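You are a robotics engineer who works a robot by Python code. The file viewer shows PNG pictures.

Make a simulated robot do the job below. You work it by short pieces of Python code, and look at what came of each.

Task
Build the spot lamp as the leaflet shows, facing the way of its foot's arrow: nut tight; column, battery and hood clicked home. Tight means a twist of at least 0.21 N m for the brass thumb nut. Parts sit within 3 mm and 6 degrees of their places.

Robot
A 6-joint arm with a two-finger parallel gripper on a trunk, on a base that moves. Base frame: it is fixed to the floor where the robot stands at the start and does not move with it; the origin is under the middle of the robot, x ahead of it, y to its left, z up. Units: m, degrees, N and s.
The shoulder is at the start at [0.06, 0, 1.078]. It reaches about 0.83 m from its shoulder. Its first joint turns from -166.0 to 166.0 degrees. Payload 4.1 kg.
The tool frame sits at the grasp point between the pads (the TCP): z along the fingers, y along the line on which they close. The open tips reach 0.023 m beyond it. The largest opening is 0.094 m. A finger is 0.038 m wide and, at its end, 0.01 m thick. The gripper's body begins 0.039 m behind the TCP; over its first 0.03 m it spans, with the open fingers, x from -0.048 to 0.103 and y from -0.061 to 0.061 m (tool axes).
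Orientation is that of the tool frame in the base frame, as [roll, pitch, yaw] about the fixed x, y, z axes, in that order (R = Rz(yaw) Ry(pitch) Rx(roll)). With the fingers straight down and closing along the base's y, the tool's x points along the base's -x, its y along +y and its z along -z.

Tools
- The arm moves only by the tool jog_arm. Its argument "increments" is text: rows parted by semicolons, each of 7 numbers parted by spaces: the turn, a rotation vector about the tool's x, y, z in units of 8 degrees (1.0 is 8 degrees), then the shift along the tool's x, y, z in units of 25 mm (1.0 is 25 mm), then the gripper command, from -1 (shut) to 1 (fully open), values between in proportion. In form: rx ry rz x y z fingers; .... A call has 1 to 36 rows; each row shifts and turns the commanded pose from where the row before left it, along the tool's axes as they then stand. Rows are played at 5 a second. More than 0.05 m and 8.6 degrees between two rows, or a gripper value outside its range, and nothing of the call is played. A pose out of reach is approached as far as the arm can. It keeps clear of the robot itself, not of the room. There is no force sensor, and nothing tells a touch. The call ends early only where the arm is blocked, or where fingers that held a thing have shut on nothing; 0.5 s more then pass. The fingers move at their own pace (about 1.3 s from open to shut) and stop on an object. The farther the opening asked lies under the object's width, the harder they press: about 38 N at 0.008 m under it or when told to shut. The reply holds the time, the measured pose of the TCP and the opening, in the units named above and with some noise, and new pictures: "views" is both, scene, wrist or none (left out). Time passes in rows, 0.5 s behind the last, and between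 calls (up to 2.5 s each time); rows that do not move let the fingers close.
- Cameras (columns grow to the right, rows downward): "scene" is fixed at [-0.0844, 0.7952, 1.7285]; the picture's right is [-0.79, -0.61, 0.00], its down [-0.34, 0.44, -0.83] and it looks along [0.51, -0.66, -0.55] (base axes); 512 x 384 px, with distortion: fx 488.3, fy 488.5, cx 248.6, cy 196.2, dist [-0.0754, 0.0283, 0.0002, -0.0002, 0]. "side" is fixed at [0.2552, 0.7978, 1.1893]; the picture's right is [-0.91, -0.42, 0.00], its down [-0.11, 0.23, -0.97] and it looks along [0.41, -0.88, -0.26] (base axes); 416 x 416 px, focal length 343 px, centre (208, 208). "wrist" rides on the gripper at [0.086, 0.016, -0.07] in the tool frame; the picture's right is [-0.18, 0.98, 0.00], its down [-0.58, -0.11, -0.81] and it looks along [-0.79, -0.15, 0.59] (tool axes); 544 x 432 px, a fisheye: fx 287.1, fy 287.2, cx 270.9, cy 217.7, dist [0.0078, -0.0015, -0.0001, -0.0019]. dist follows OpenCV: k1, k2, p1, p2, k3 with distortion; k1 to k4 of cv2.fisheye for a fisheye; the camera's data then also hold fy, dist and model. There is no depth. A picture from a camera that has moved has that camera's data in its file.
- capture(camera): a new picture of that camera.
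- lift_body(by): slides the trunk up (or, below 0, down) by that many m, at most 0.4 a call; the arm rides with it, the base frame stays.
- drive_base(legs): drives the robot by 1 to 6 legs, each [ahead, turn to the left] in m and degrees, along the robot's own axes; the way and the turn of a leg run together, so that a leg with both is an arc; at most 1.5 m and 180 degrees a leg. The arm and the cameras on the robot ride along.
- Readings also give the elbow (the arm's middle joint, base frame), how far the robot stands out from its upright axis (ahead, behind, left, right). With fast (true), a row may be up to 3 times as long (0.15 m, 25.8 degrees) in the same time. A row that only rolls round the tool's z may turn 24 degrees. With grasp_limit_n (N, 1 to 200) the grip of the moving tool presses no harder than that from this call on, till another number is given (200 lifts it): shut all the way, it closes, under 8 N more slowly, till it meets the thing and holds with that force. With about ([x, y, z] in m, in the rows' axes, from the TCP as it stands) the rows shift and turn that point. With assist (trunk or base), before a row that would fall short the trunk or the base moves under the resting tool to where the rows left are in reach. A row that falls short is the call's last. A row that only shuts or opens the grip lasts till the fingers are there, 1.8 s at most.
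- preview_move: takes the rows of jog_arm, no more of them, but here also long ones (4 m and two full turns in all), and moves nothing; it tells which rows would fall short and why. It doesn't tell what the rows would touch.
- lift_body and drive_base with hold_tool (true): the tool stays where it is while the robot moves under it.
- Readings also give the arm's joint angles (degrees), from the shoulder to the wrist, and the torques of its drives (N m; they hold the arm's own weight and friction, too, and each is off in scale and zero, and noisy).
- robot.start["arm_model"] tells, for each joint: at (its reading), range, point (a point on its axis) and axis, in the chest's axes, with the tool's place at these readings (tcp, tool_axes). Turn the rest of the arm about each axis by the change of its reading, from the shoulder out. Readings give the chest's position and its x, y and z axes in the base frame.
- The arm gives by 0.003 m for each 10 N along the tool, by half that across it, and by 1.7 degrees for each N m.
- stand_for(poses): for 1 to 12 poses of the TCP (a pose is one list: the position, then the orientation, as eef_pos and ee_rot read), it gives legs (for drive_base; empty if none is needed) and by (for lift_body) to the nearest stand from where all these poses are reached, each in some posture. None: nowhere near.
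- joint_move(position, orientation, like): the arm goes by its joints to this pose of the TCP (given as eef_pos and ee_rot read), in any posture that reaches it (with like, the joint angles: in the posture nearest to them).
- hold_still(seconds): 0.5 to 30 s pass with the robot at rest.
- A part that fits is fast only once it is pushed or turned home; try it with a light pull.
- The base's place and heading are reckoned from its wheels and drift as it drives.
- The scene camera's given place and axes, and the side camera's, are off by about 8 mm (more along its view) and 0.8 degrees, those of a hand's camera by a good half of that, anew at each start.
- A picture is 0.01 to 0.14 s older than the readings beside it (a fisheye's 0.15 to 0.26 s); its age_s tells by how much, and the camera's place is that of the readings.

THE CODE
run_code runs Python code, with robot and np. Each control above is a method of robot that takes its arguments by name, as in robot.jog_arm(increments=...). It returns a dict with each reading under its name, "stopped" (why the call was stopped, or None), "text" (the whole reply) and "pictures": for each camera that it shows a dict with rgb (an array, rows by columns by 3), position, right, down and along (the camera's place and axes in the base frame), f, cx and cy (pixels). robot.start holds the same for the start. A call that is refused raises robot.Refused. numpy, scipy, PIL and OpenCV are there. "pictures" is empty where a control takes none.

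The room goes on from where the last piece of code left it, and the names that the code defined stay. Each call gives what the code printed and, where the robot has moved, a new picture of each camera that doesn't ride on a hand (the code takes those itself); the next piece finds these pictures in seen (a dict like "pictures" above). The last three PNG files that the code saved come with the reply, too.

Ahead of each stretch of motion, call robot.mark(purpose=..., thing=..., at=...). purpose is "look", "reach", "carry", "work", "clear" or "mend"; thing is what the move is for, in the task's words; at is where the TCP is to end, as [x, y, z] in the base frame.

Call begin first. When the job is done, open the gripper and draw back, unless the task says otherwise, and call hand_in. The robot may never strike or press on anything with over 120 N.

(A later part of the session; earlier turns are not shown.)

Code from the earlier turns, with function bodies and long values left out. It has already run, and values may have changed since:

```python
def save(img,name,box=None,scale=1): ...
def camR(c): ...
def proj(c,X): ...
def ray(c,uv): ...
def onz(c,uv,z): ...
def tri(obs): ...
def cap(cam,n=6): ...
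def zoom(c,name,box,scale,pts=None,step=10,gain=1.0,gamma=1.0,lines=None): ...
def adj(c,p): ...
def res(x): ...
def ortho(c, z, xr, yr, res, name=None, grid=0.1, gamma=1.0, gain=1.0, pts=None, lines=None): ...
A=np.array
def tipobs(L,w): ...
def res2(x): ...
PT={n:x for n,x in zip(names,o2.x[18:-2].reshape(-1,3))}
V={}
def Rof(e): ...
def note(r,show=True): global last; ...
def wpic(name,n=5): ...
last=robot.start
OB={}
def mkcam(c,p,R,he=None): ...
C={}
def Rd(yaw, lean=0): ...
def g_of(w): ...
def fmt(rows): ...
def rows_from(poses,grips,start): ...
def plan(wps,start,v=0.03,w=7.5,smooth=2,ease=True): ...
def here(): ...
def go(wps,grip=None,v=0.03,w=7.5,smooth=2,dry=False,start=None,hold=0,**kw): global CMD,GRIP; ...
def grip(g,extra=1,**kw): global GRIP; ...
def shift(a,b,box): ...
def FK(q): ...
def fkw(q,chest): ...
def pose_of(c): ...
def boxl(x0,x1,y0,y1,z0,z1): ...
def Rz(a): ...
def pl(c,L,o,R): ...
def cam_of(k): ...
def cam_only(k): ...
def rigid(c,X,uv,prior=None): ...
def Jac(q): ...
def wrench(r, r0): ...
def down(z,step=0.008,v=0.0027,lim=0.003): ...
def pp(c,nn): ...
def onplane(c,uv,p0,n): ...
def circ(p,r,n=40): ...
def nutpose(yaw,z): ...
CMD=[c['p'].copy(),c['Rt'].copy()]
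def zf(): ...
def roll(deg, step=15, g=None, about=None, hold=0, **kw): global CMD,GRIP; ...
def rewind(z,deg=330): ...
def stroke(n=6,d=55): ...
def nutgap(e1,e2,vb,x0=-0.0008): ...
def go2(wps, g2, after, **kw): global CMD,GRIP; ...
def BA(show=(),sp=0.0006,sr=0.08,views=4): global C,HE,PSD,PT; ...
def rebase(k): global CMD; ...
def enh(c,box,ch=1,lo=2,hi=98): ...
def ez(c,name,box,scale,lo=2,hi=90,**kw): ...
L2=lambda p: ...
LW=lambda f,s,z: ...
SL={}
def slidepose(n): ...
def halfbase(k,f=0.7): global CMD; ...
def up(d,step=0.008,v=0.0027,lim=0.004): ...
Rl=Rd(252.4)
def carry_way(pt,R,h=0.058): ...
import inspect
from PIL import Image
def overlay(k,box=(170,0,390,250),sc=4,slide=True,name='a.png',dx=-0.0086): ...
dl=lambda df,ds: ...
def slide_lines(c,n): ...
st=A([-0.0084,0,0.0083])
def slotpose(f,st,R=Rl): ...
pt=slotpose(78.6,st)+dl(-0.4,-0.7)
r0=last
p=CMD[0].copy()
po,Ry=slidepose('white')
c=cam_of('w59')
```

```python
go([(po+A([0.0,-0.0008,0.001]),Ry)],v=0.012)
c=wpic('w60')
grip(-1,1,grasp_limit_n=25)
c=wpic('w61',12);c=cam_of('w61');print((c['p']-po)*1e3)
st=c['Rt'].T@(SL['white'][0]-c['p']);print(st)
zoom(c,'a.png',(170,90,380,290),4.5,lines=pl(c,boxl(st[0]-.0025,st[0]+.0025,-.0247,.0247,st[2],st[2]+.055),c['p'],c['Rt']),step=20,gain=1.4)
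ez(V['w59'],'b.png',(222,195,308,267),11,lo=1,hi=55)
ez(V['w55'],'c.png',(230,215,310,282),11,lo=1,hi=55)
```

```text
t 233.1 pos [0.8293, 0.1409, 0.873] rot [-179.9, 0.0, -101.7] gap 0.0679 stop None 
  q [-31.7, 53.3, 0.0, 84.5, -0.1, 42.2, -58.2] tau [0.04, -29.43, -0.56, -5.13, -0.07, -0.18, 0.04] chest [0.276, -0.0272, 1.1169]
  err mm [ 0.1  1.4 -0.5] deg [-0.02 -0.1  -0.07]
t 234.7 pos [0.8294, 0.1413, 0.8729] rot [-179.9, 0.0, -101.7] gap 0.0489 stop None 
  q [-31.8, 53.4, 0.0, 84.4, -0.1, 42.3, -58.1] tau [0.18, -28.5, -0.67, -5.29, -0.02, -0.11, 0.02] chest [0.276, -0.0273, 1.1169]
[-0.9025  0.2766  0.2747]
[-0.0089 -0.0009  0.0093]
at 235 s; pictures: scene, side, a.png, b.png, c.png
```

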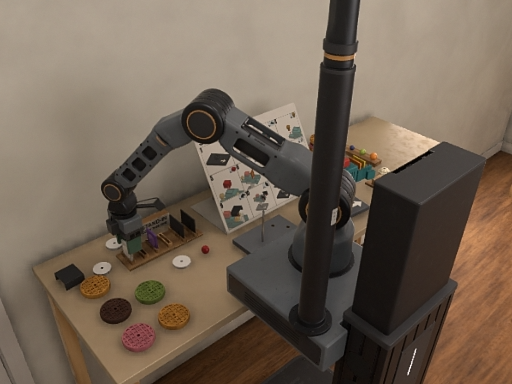

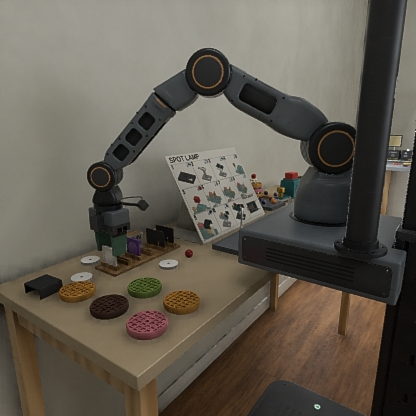

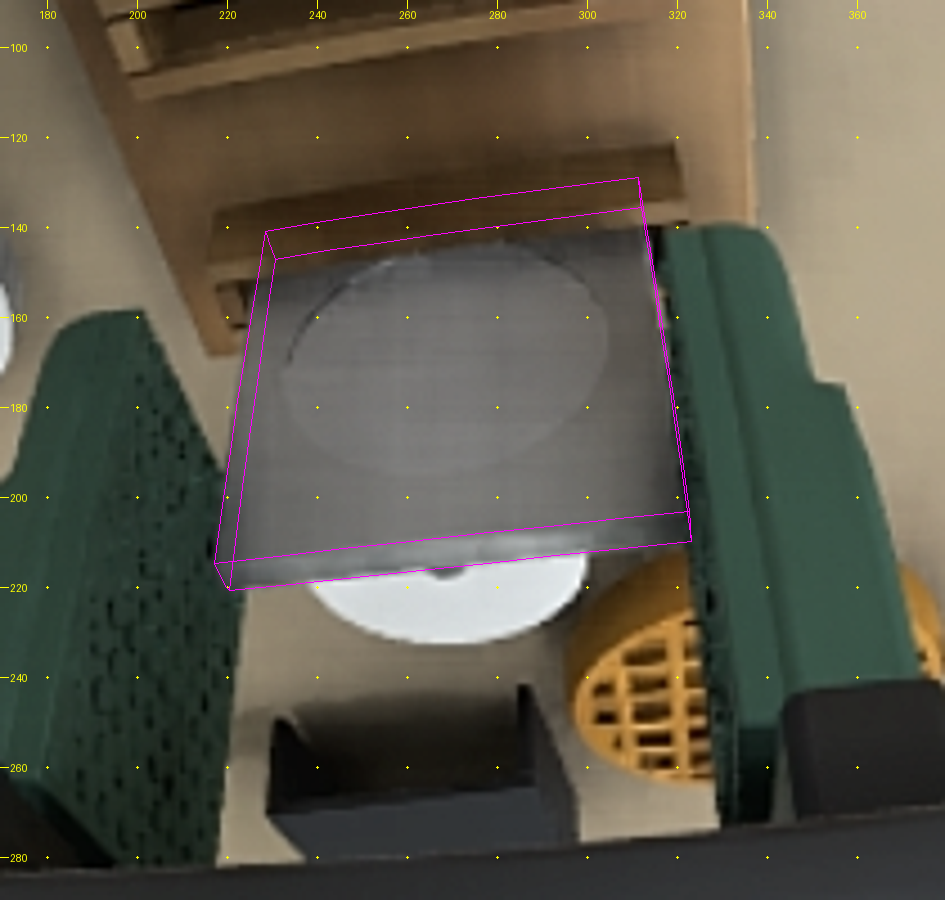

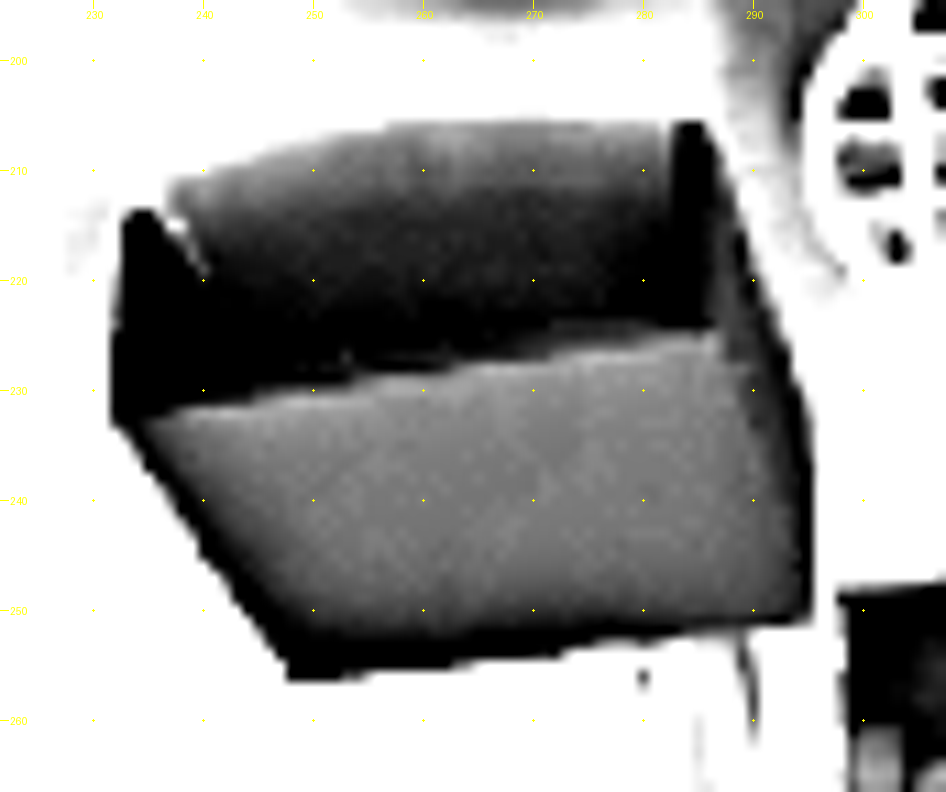

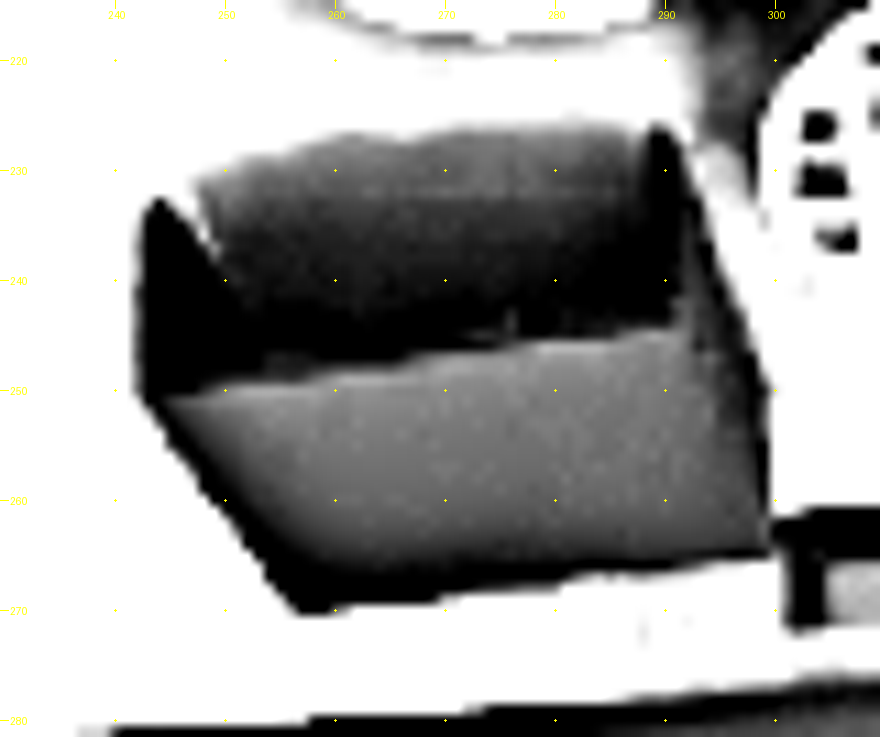

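```python
st=A([-0.0089,0,0.0093])
pt=slotpose(96.6,st)+dl(0.0,-0.5)
robot.mark(purpose='carry',thing='white slide',at=pt.tolist())
go(carry_way(pt,Rl,h=0.07)+[(pt+A([0,0,0.041]),Rl,0.009)],v=0.038,hold=2)
c=wpic('w62');c=overlay('w62',(170,30,370,260),4.5,dx=st[0]);print(L2(c['p']),L2(c['p']+c['Rt']@(st+A([0,0,.055]))))
```

```text
t 242.4 pos [0.4544, -0.5143, 1.0222] rot [-180.0, -0.1, -107.5] gap 0.0489 stop None 
  q [64.2, 31.6, 0.0, 93.9, -0.1, 54.5, -148.4] tau [0.69, -24.22, -0.63, -6.5, -0.05, -0.22, -0.02] chest [0.276, -0.0274, 1.1169]
t 242.8 pos [0.4543, -0.5145, 1.0223] rot [-180.0, -0.1, -107.5] gap 0.0489 stop None 
  q [64.2, 31.6, 0.0, 93.9, -0.1, 54.5, -148.4] tau [0.25, -24.89, -0.68, -6.3, -0.04, -0.11, 0.02] chest [0.276, -0.0275, 1.1169]
  err mm [ 0.5  1.1 -1.5] deg [-0.1   0.03  0.1 ]
[ 105.    -1.3 1021.4] [ 96.2  -1.4 957.1]
at 243 s; pictures: scene, side, a.png
```

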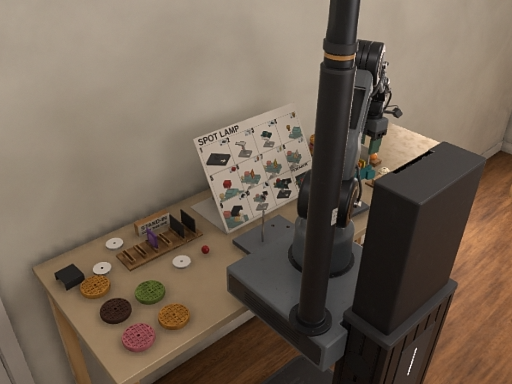

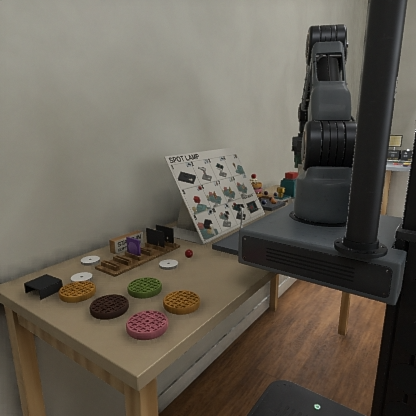

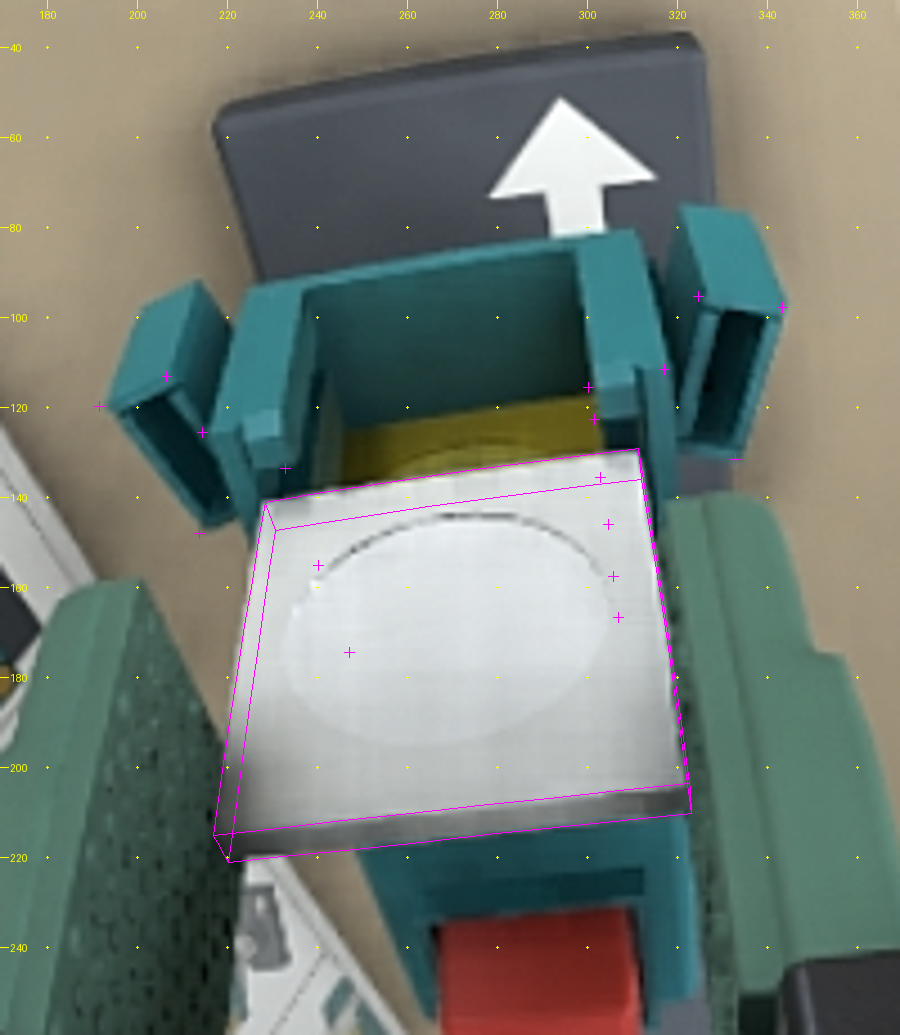

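```python
r0=last;p=CMD[0]+dl(0.4,0.6)
go([(A([p[0],p[1],1.022]),Rl),(A([p[0],p[1],1.009]),Rl)],v=0.003,smooth=0);print(wrench(last,r0),L2(A(last['eef_pos'])))
if last['eef_pos'][2]-CMD[0][2]<0.002:
    go([(A([p[0],p[1],0.986]),Rl,0.0046),(A([p[0],p[1],0.9815]),Rl,0.0024)],smooth=0);print(wrench(last,r0))
c=wpic('w63');c=overlay('w63',(150,30,390,290),3.6,dx=st[0]);print(L2(c['p']))
```

```text
t 244.1 pos [0.4561, -0.5139, 1.0075] rot [179.9, -0.2, -107.6] gap 0.0489 stop None 
  q [64.1, 32.8, 0.0, 94.5, -0.2, 52.5, -148.2] tau [-0.92, -23.97, -0.62, -5.71, 0.15, -0.05, 0.01] chest [0.2758, -0.0276, 1.117]
  err mm [ 1.8  2.3 -1.5] deg [-0.16  0.16 -0.  ]
[ 2.27  0.67 -1.77 -0.    0.18  0.01] [ 103.2    0.7 1007.5]
t 245.7 pos [0.4559, -0.5157, 0.983] rot [-180.0, -0.2, -107.5] gap 0.0489 stop None 
  q [64.2, 35.5, 0.0, 95.0, -0.1, 49.3, -148.3] tau [-1.49, -22.16, -0.5, -4.5, 0.28, -0.23, 0.04] chest [0.2757, -0.0272, 1.117]
  err mm [1.6 0.5 1.5] deg [-0.19  0.06  0.1 ]
[ 3.14  2.2  -5.93 -0.41  0.13 -0.02]
[105.6  -0.2 982.4]
at 246 s; pictures: scene, side, a.png
```

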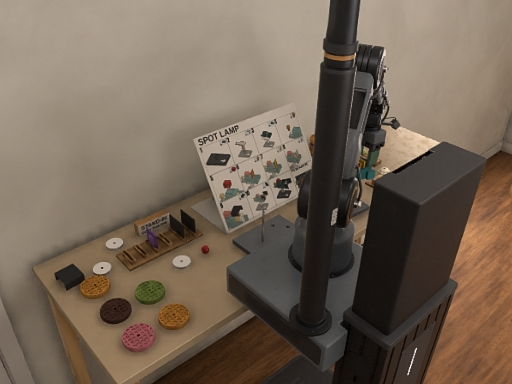

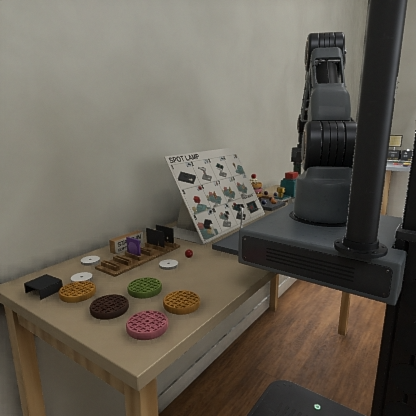

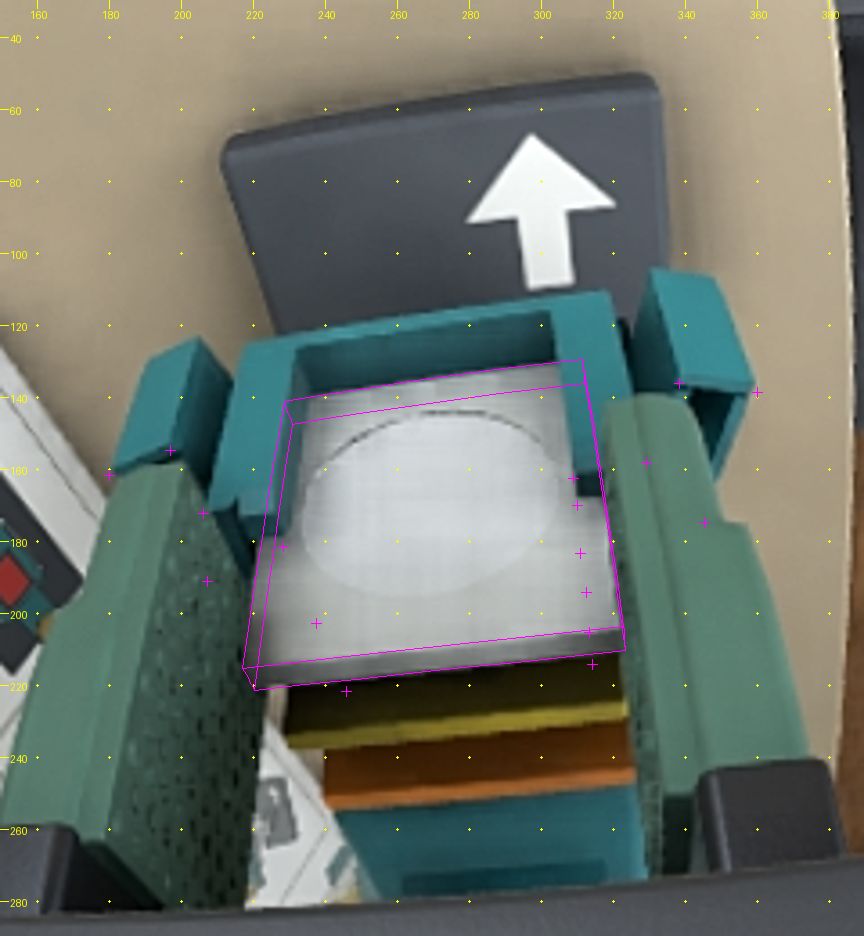

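```python
ks=[k for k in V if k.startswith('w')]
print(ks)
W=8;im=Image.new('RGB',(W*204,((len(ks)+W-1)//W)*162))
from PIL import ImageDraw
for i,k in enumerate(ks):
    t=Image.fromarray(V[k]['rgb']).resize((204,162));ImageDraw.Draw(t).text((3,3),k,fill=(255,255,0));im.paste(t,((i%W)*204,(i//W)*162))
im.save('a.png')
zoom(V['w60'],'b.png',(220,228,312,290),11,gain=1.5,gamma=0.7,step=10)
zoom(V['w59'],'c.png',(222,195,308,267),11,gain=1.5,gamma=0.7,step=10)
print([n for n in PT])
```

```text
['w0', 'w1', 'w2', 'w3', 'w4', 'w4b', 'w5', 'w6', 'w7', 'w8', 'w9', 'w10', 'w11', 'w12', 'w13', 'w14', 'w15', 'w16', 'w17', 'w18', 'w19', 'w20', 'w21', 'w22', 'w23', 'w24', 'w25', 'w26', 'w27', 'w28', 'w29', 'w30', 'w31', 'w32', 'w33', 'w34', 'w35', 'w36', 'w37', 'w38', 'w39', 'w40', 'w41', 'w42', 'w43', 'w44', 'w45', 'w46', 'w47', 'w48', 'w49', 'w50', 'w51', 'w52', 'w53', 'w54', 'w55', 'w56', 'w57', 'w58', 'w59', 'w60', 'w61', 'w62', 'w63']
['foot_nl', 'foot_nr', 'foot_fl', 'foot_fr', 'arrow', 'nut', 'studtip', 'green', 'wd1', 'hole', 'tail1', 'tail2', 'yel_n', 'yel_f', 'ct_r', 'ct_l', 'cf_l', 'cb_l', 'cf_r', 'cherry', 'wd3', 'or_n', 'or_f', 'b_or', 'b_bl', 'b_pl', 'r_or', 'r_bl', 'r_pl', 'ar2', 'ar1', 'ar3', 'ar4', 'h1', 'h2', 'h3', 's_fl', 's_fr', 'so_nr', 'so_nl', 'so_fl', 'so_fr', 'cb_r', 'lf_br', 'lf_bl', 'hb_nl', 'hb_nr', 'hb_fl', 'rl_f', 'rr_f', 'H_a', 'H_b', 'H_c', 'H_tn', 'H_tf', 'sock', 'wd2', 'white_n', 'white_f', 'd2_n', 'hood1', 'hood2', 'hood3', 'hood4', 'hood4b', 'bat', 'rack', 'B_fl', 'B_fr', 'B_nr', 'B_nl', 'k_br', 'k_bl', 'k_fl', 'k_fr', 'k_stud', 'R_rw', 'R_rn', 'R_fn', 'Ri_fn', 'Ri_rn', 'd2_f', 'd1_n', 'd1_f', 'hood2b', 'tabc', 'F_no', 'F_wo', 'F_n3f', 'F_n3r', 'F_n2f', 'F_n2r', 'F_n1f', 'F_n1r', 'G_nro', 'G_nfo', 'G_nfi', 'F_w2r', 'F_w1r', 'F_w3r', 'G_wro', 'G_wfo',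 'G_wfi']
at 246 s; pictures: a.png, b.png, c.png
```

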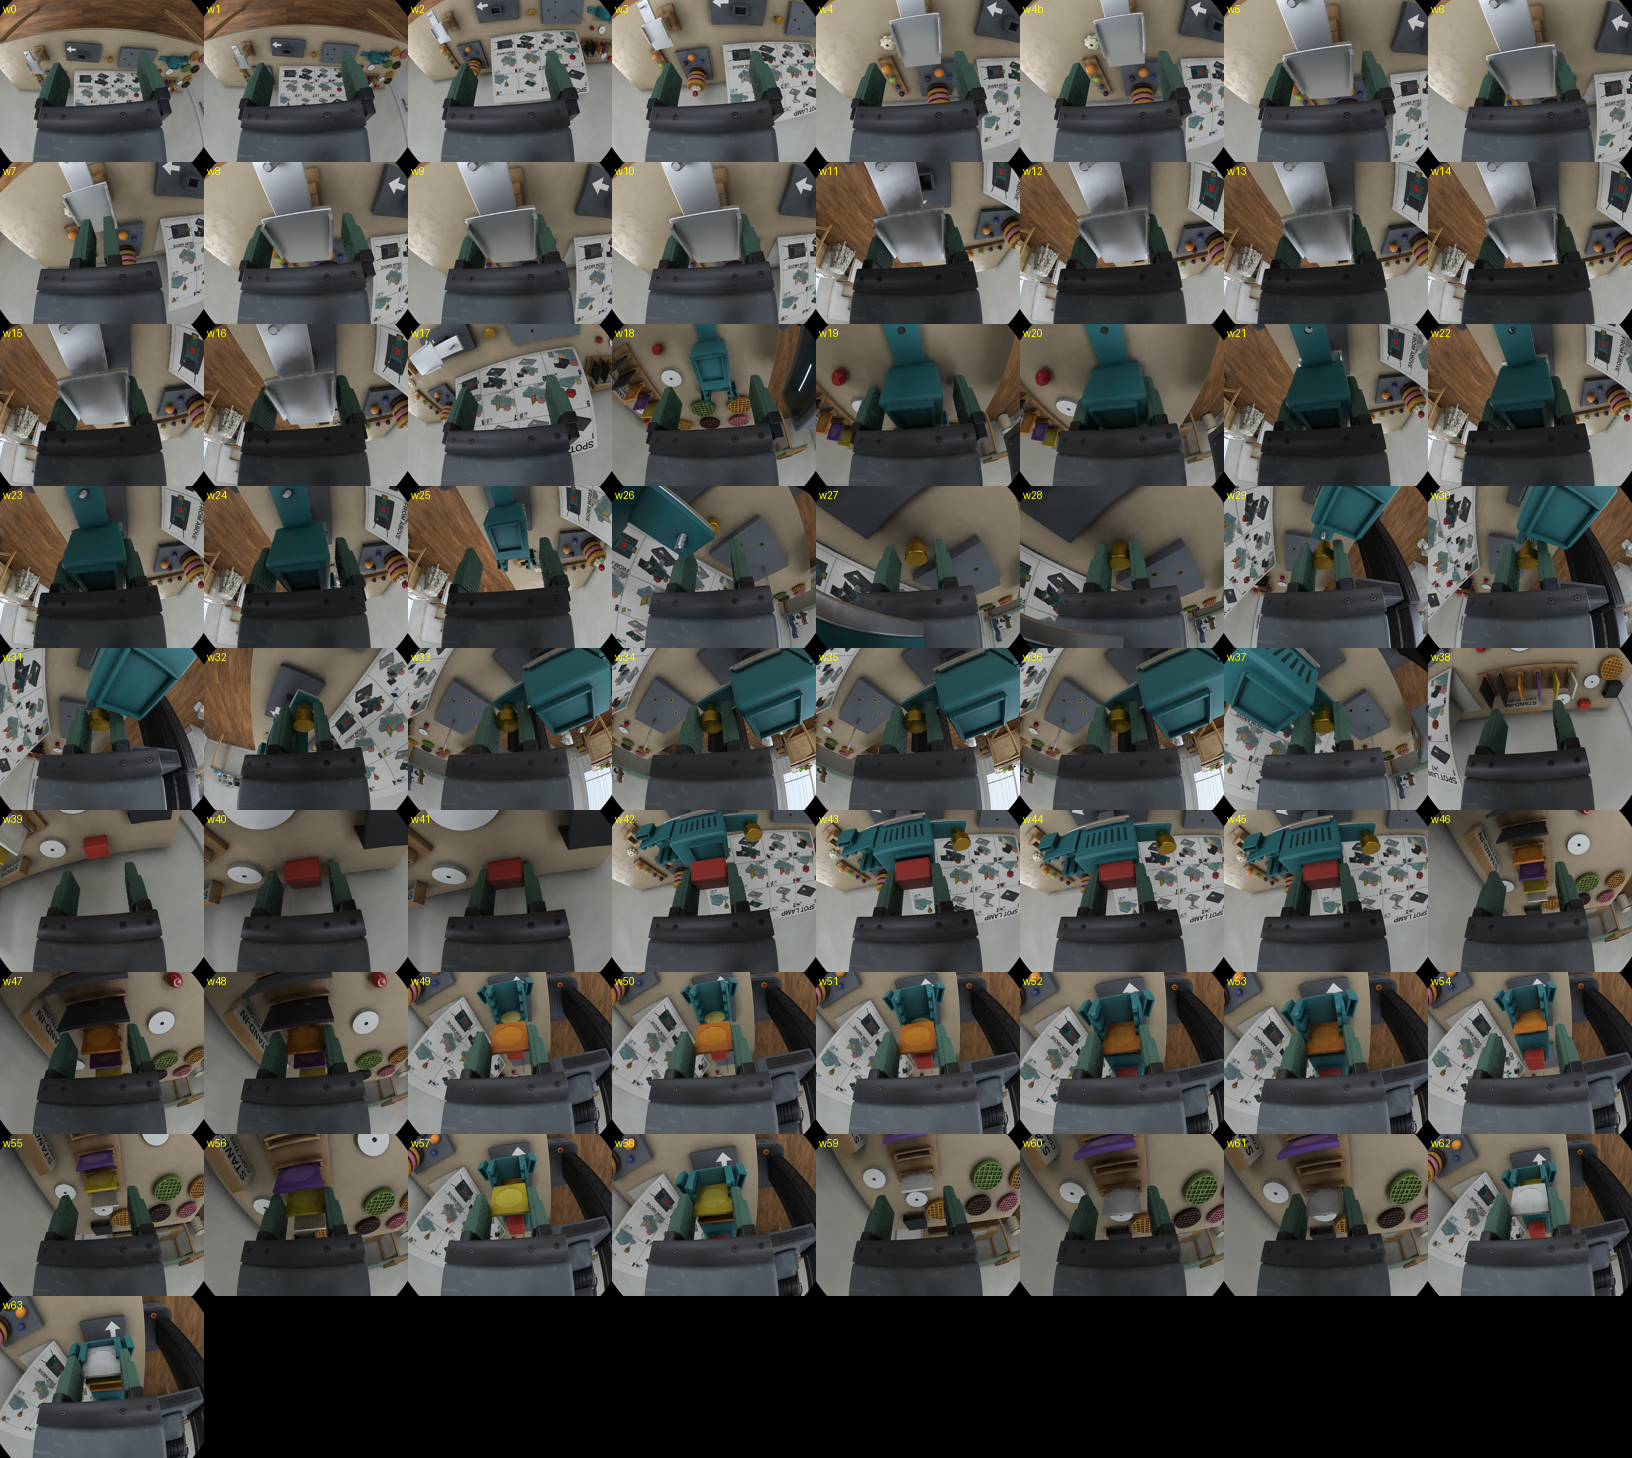

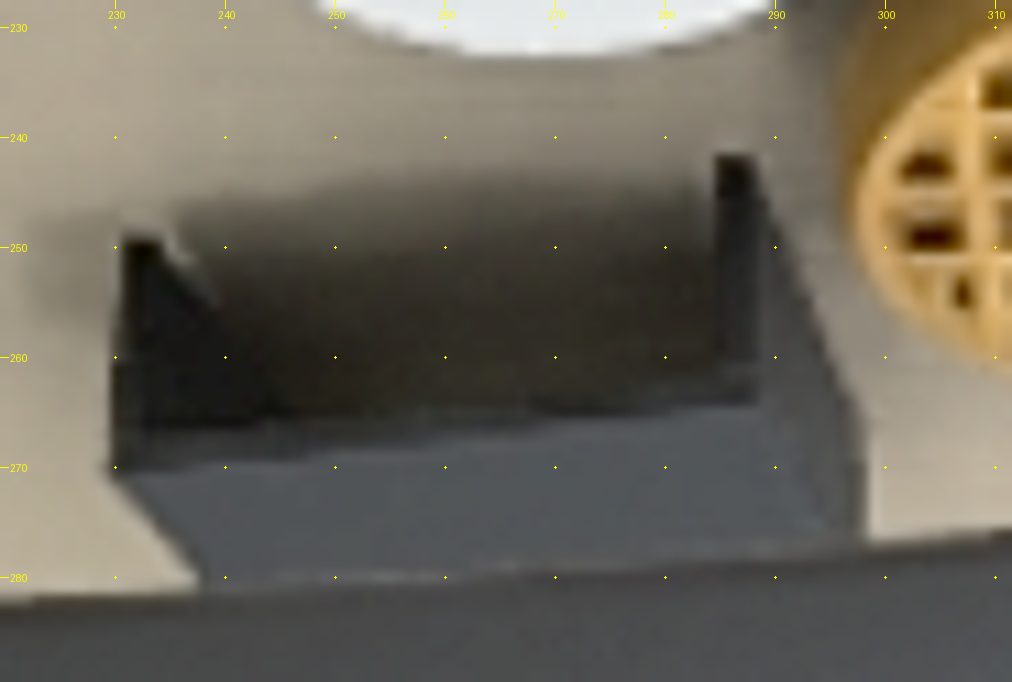

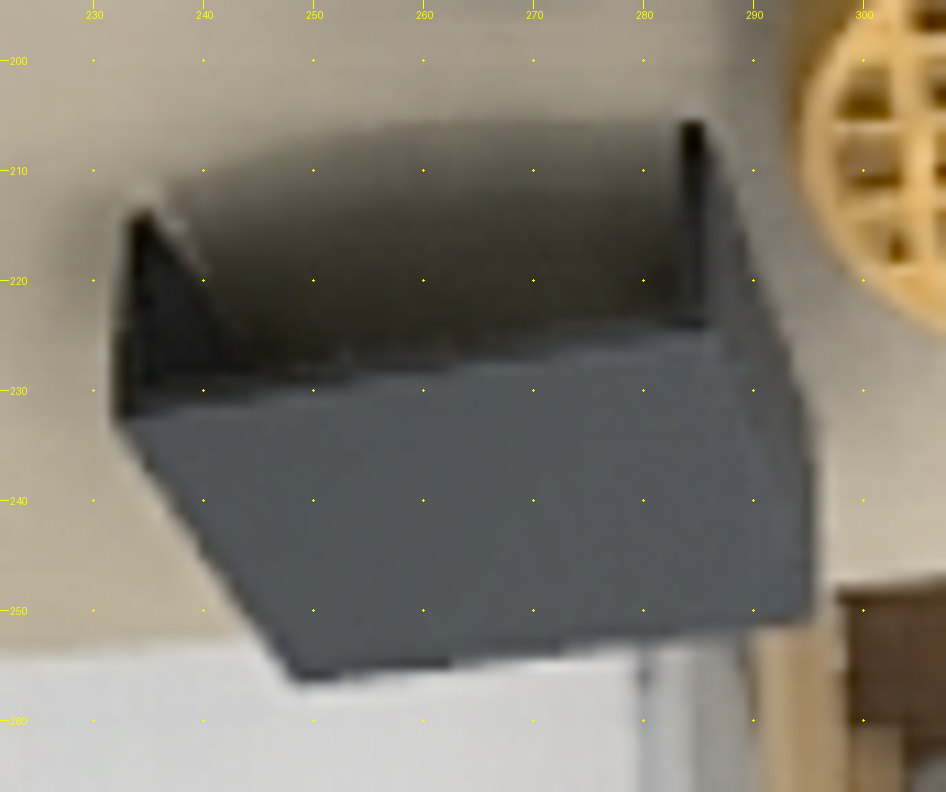

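```python
from scipy.optimize import least_squares
# hood frame: a along the axis (toward -y, heading ~262), b across (toward wall = left of a), top corners
HO={'w59':{(1,1,1):(231.7,232.5),(1,-1,1):(286.3,224.6),(-1,-1,1):(295.7,251),(-1,1,1):(248,257),(1,1,0):(233,213.5),(1,-1,0):(285.8,205.4)},
    'w60':{(1,1,1):(229.5,270.6),(1,-1,1):(288.7,264),(1,1,0):(230.6,249),(1,-1,0):(288,241.5)},
    'w55':{(1,1,1):(241.8,250.7),(1,-1,1):(291.6,244.2),(-1,-1,1):(299.7,265),(-1,1,1):(256.3,270.8),(1,1,0):(242.5,232.6),(1,-1,0):(291,225.8)}}
cs={k:cam_of(k) for k in HO}
for n,key in (('hood1',(-1,1,1)),('hood2',(1,1,1)),('hood3',(1,-1,1)),('hood4',(-1,-1,1))): print(n,PT[n],{k:OB[k][n] for k in OB if n in OB[k]})
def hp(x,key): return A([x[0],x[1],x[6]])+Rz(x[2])@A([key[0]*x[3]/2,key[1]*x[4]/2,key[2]*x[5]])
def res(x): return np.r_[np.concatenate([proj(cs[k],hp(x,key))[0]-uv for k in HO for key,uv in HO[k].items()])/0.4,(x[6]-0.8)/0.0005]
s=least_squares(res,[0.8977,0.3,262.5,.056,.058,.023,.8],x_scale=[.001,.001,1,.001,.001,.001,.001]);HX=s.x;print(HX,(s.fun*.4).round(1))
def rot(k,box,sc,ang=180):
    im=Image.fromarray(V[k]['rgb']).crop(box);return im.resize((int(im.width*sc),int(im.height*sc)),Image.LANCZOS).rotate(ang,expand=True,resample=Image.BICUBIC)
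rot('w17',(110,50,420,200),4.5).save('a.png')
rot('w27',(0,150,240,380),4.5).save('b.png')
rot('w43',(0,0,300,200),4.5).save('c.png')
```

```text
hood1 [0.9291 0.3236 0.8252] {'S': (54, 273), 'D': (23.8, 283), 'w38': (503.2, 132.7), 'w39': (455.3, 25.3)}
hood2 [0.9225 0.2684 0.8245] {'S': (72, 263.3), 'D': (46, 273.8), 'w38': (469.6, 133.1), 'w39': (350, 37)}
hood3 [0.8646 0.2764 0.8231] {'S': (82.8, 273.5), 'D': (61.3, 279.7), 'w38': (485.7, 97.5)}
hood4 [0.8722 0.3316 0.8232] {'S': (64.3, 284), 'D': (38.7, 290), 'w38': (520.5, 100)}
[  0.8965   0.2995 262.2148   0.055    0.0585   0.0245   0.8001] [-0.1 -0.1  0.4  0.1  0.6 -0.  -0.1 -0.2  0.4  0.1  0.2  0.  -0.6 -0.2
 -0.4  0.1  0.2 -0.4 -0.4 -0.1  0.1 -0.1 -0.1 -0.   0.2  0.4 -0.3 -0.3
  0.5  0.3 -0.3  0.2  0.1]
at 246 s; pictures: a.png, b.png, c.png
```

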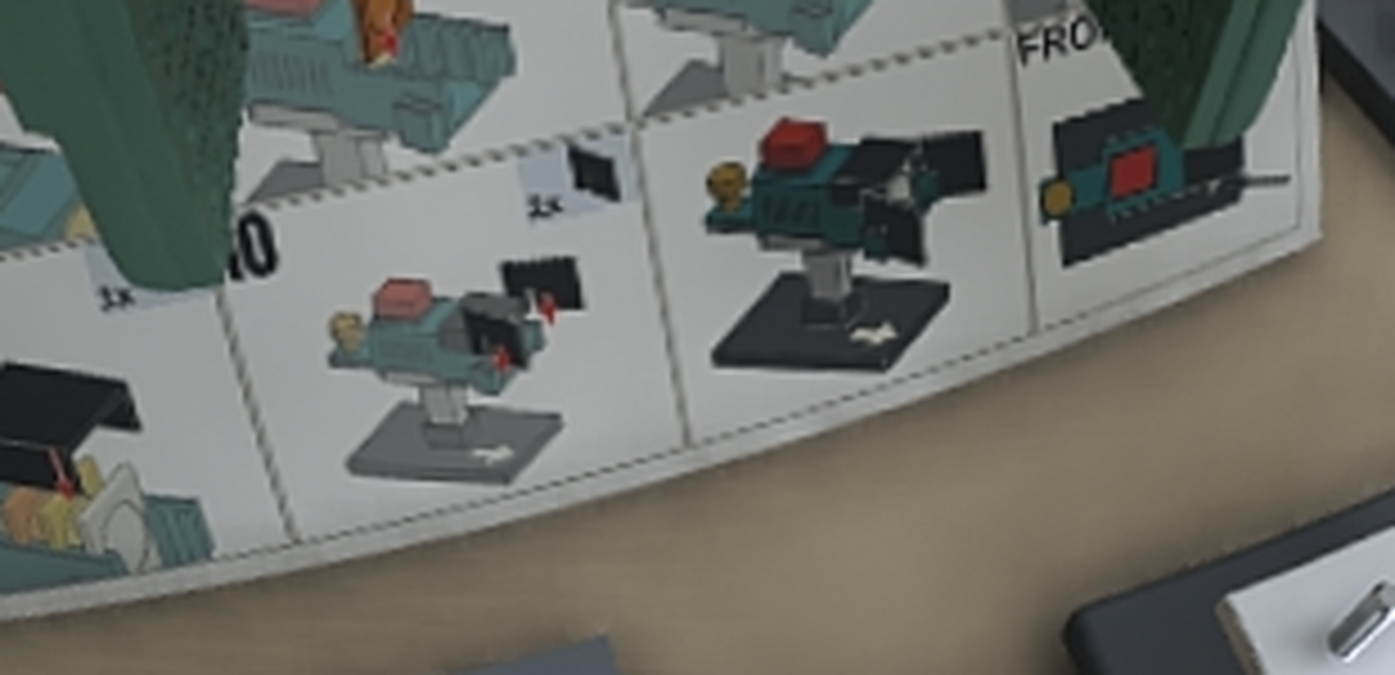

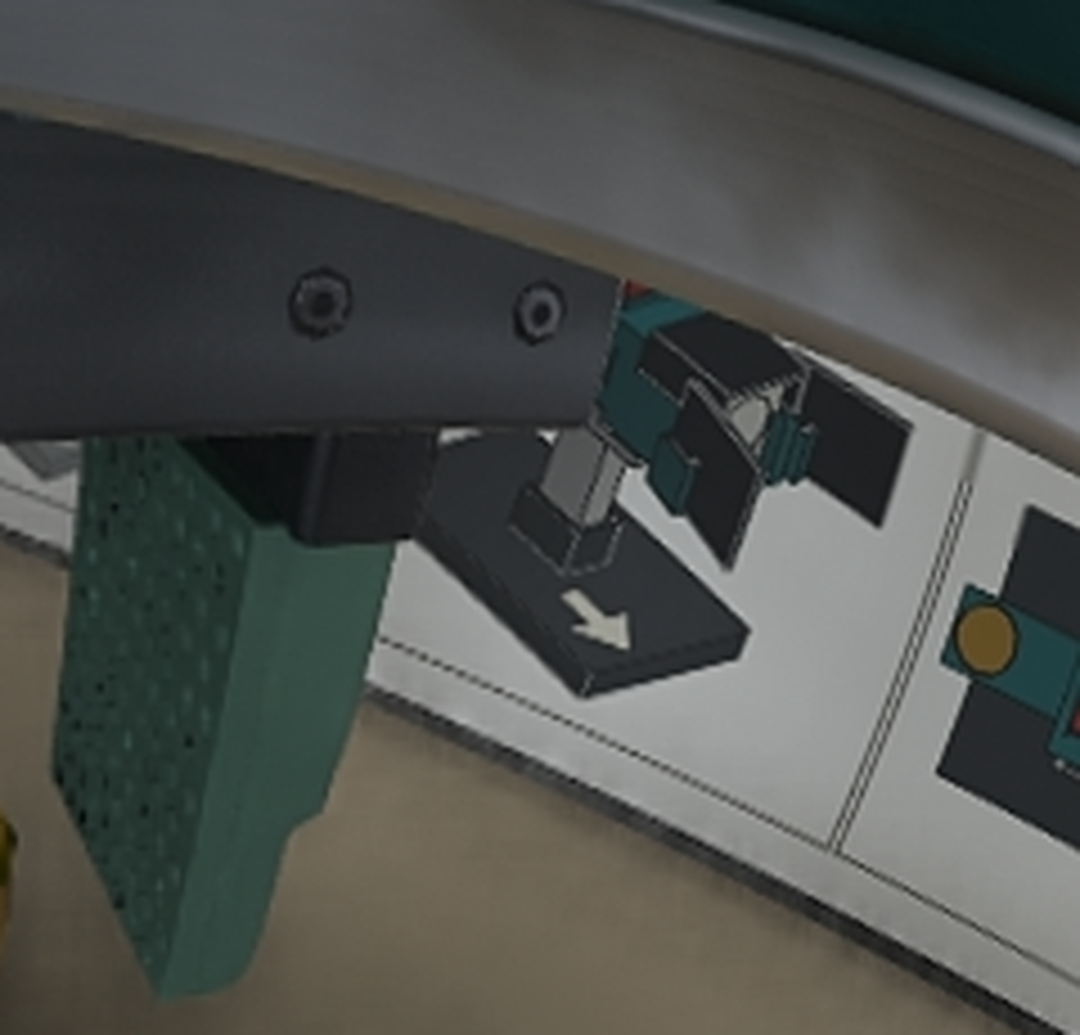

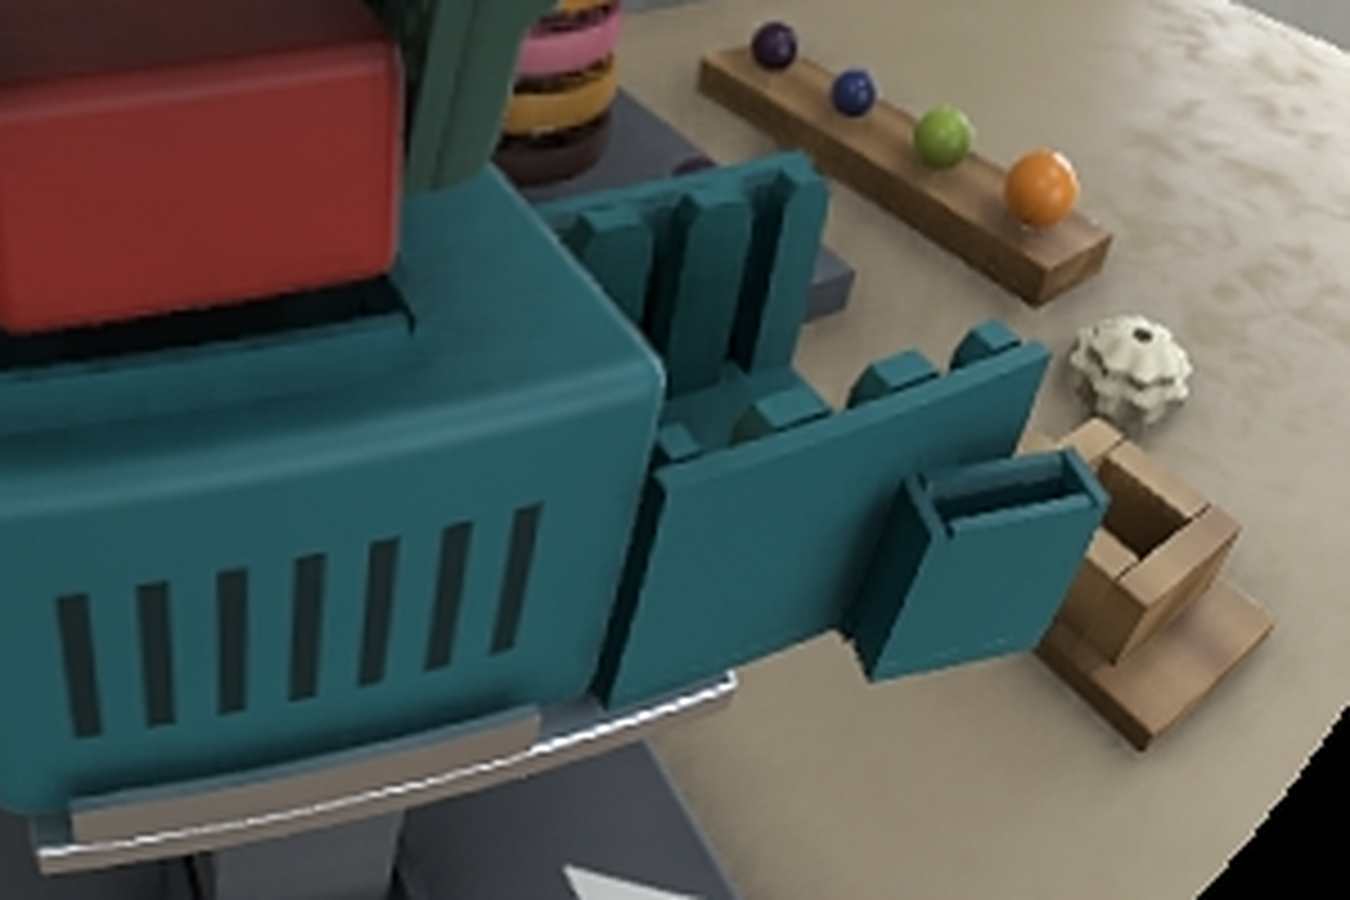

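```python
import cv2
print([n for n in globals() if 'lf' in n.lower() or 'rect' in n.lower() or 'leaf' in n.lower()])
print(PT['lf_br'],PT['lf_bl'])
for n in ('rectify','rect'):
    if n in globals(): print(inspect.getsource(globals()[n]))
rot('w13',(400,0,544,200),5,0).save('a.png')
rot('w22',(380,0,544,200),5,0).save('b.png')
rot('w53',(0,60,200,260),5,0).save('c.png')
```

```text
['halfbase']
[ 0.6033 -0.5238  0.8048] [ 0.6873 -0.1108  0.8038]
at 246 s; pictures: a.png, b.png, c.png
```

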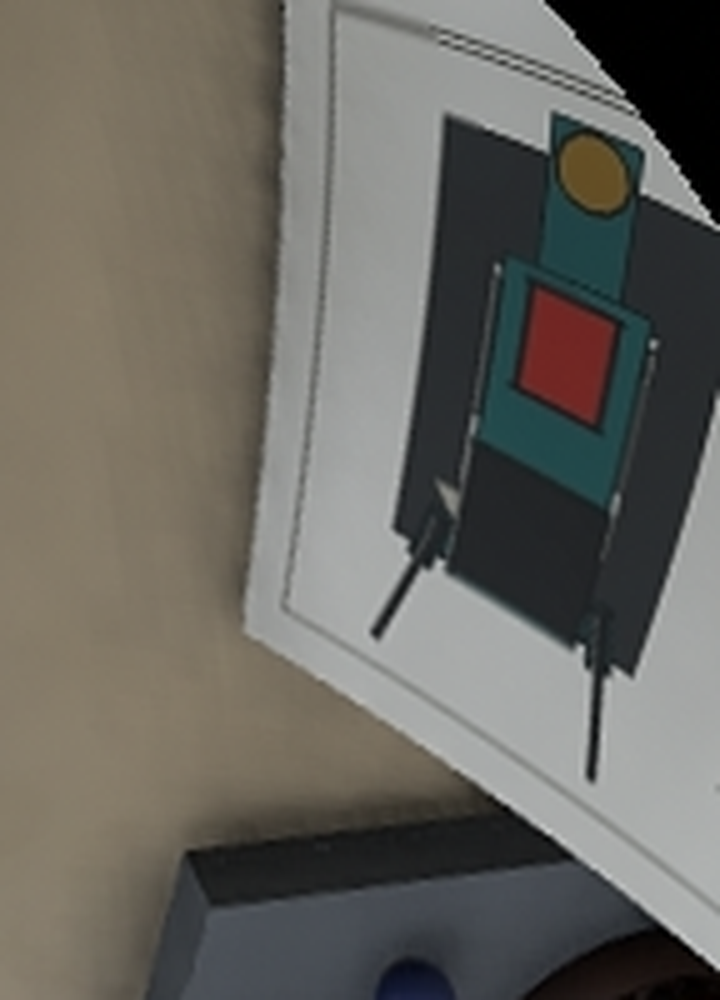

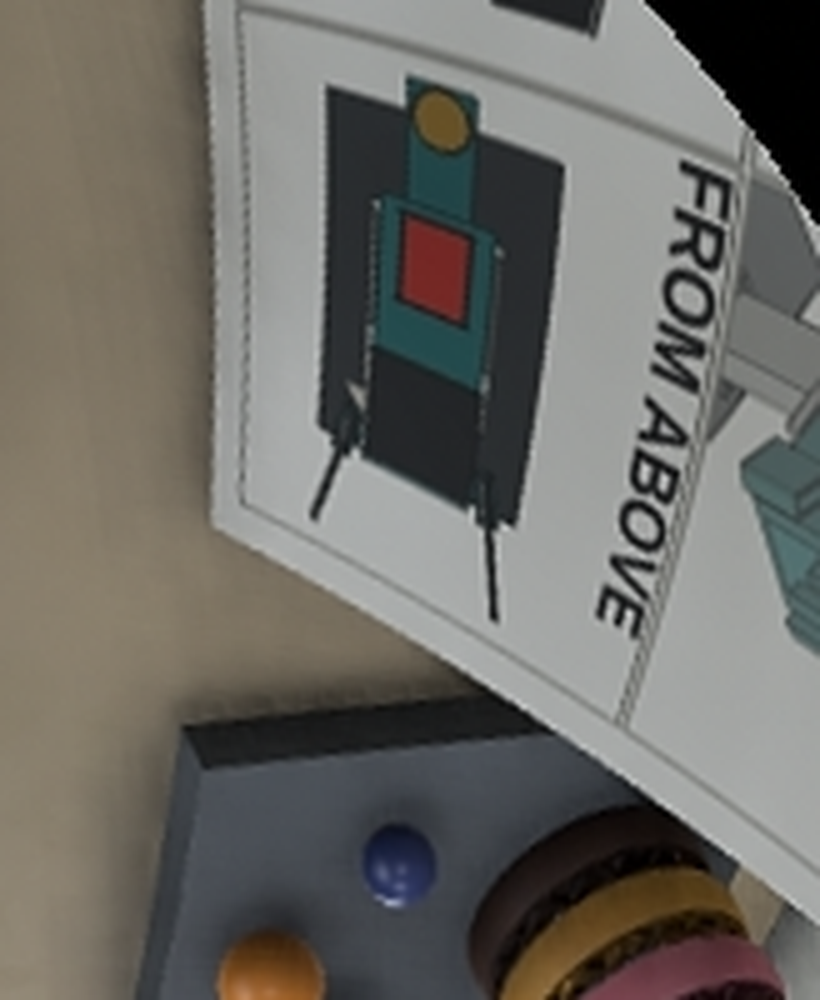

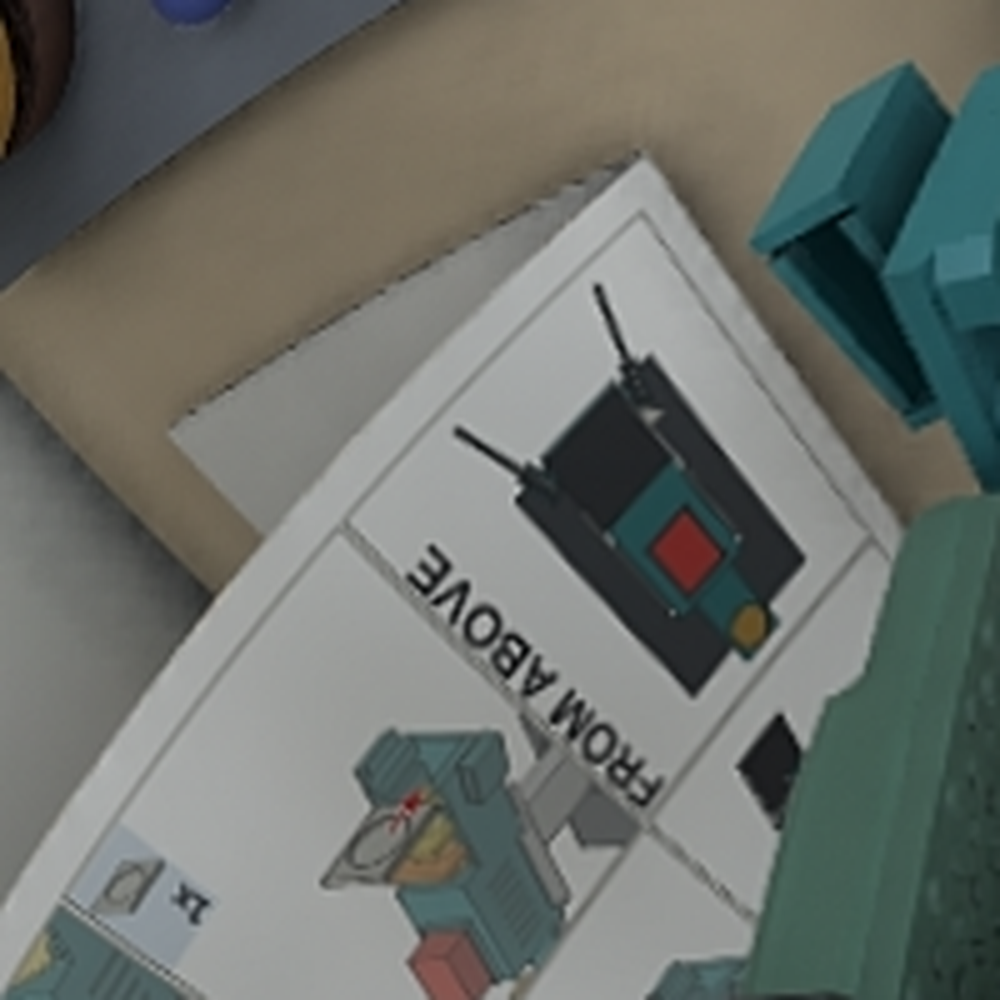

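```python
o=PT['lf_br'];e1=PT['lf_br']-PT['lf_bl'];e1/=np.linalg.norm(e1);e2=A([0.85,-0.15,1.06])-PT['lf_bl'];e2-=e1*(e2@e1);e2/=np.linalg.norm(e2)
def rectify(k,x0,x1,y0,y1,res=1e-4):
    c=C[k] if k in C else cam_of(k)
    xs=np.arange(x0,x1,res);ys=np.arange(y1,y0,-res);X,Y=np.meshgrid(xs,ys)
    uv=proj(c,o+X.reshape(-1,1)*e1+Y.reshape(-1,1)*e2).reshape(*X.shape,2).astype(np.float32)
    return cv2.remap(V[k]['rgb'],uv[...,0],uv[...,1],cv2.INTER_CUBIC)
im=np.vstack([rectify(k,-0.115,0,0.015,0.08) for k in('w13','w22')])
zoom(im,'a.png',(0,0,im.shape[1],im.shape[0]),1,step=50,gain=1.6,gamma=.7)
im=np.vstack([rectify('w27',-0.215,-0.1,0.0,0.095)])
zoom(im,'b.png',(0,0,im.shape[1],im.shape[0]),1,step=50,gain=1.8,gamma=.7)
im=np.vstack([rectify('w26',-0.42,-0.2,0.0,0.105,1.5e-4)])
zoom(im,'c.png',(0,0,im.shape[1],im.shape[0]),1,step=100,gain=1.5,gamma=.7)
```

```text
at 246 s; pictures: a.png, b.png, c.png
```

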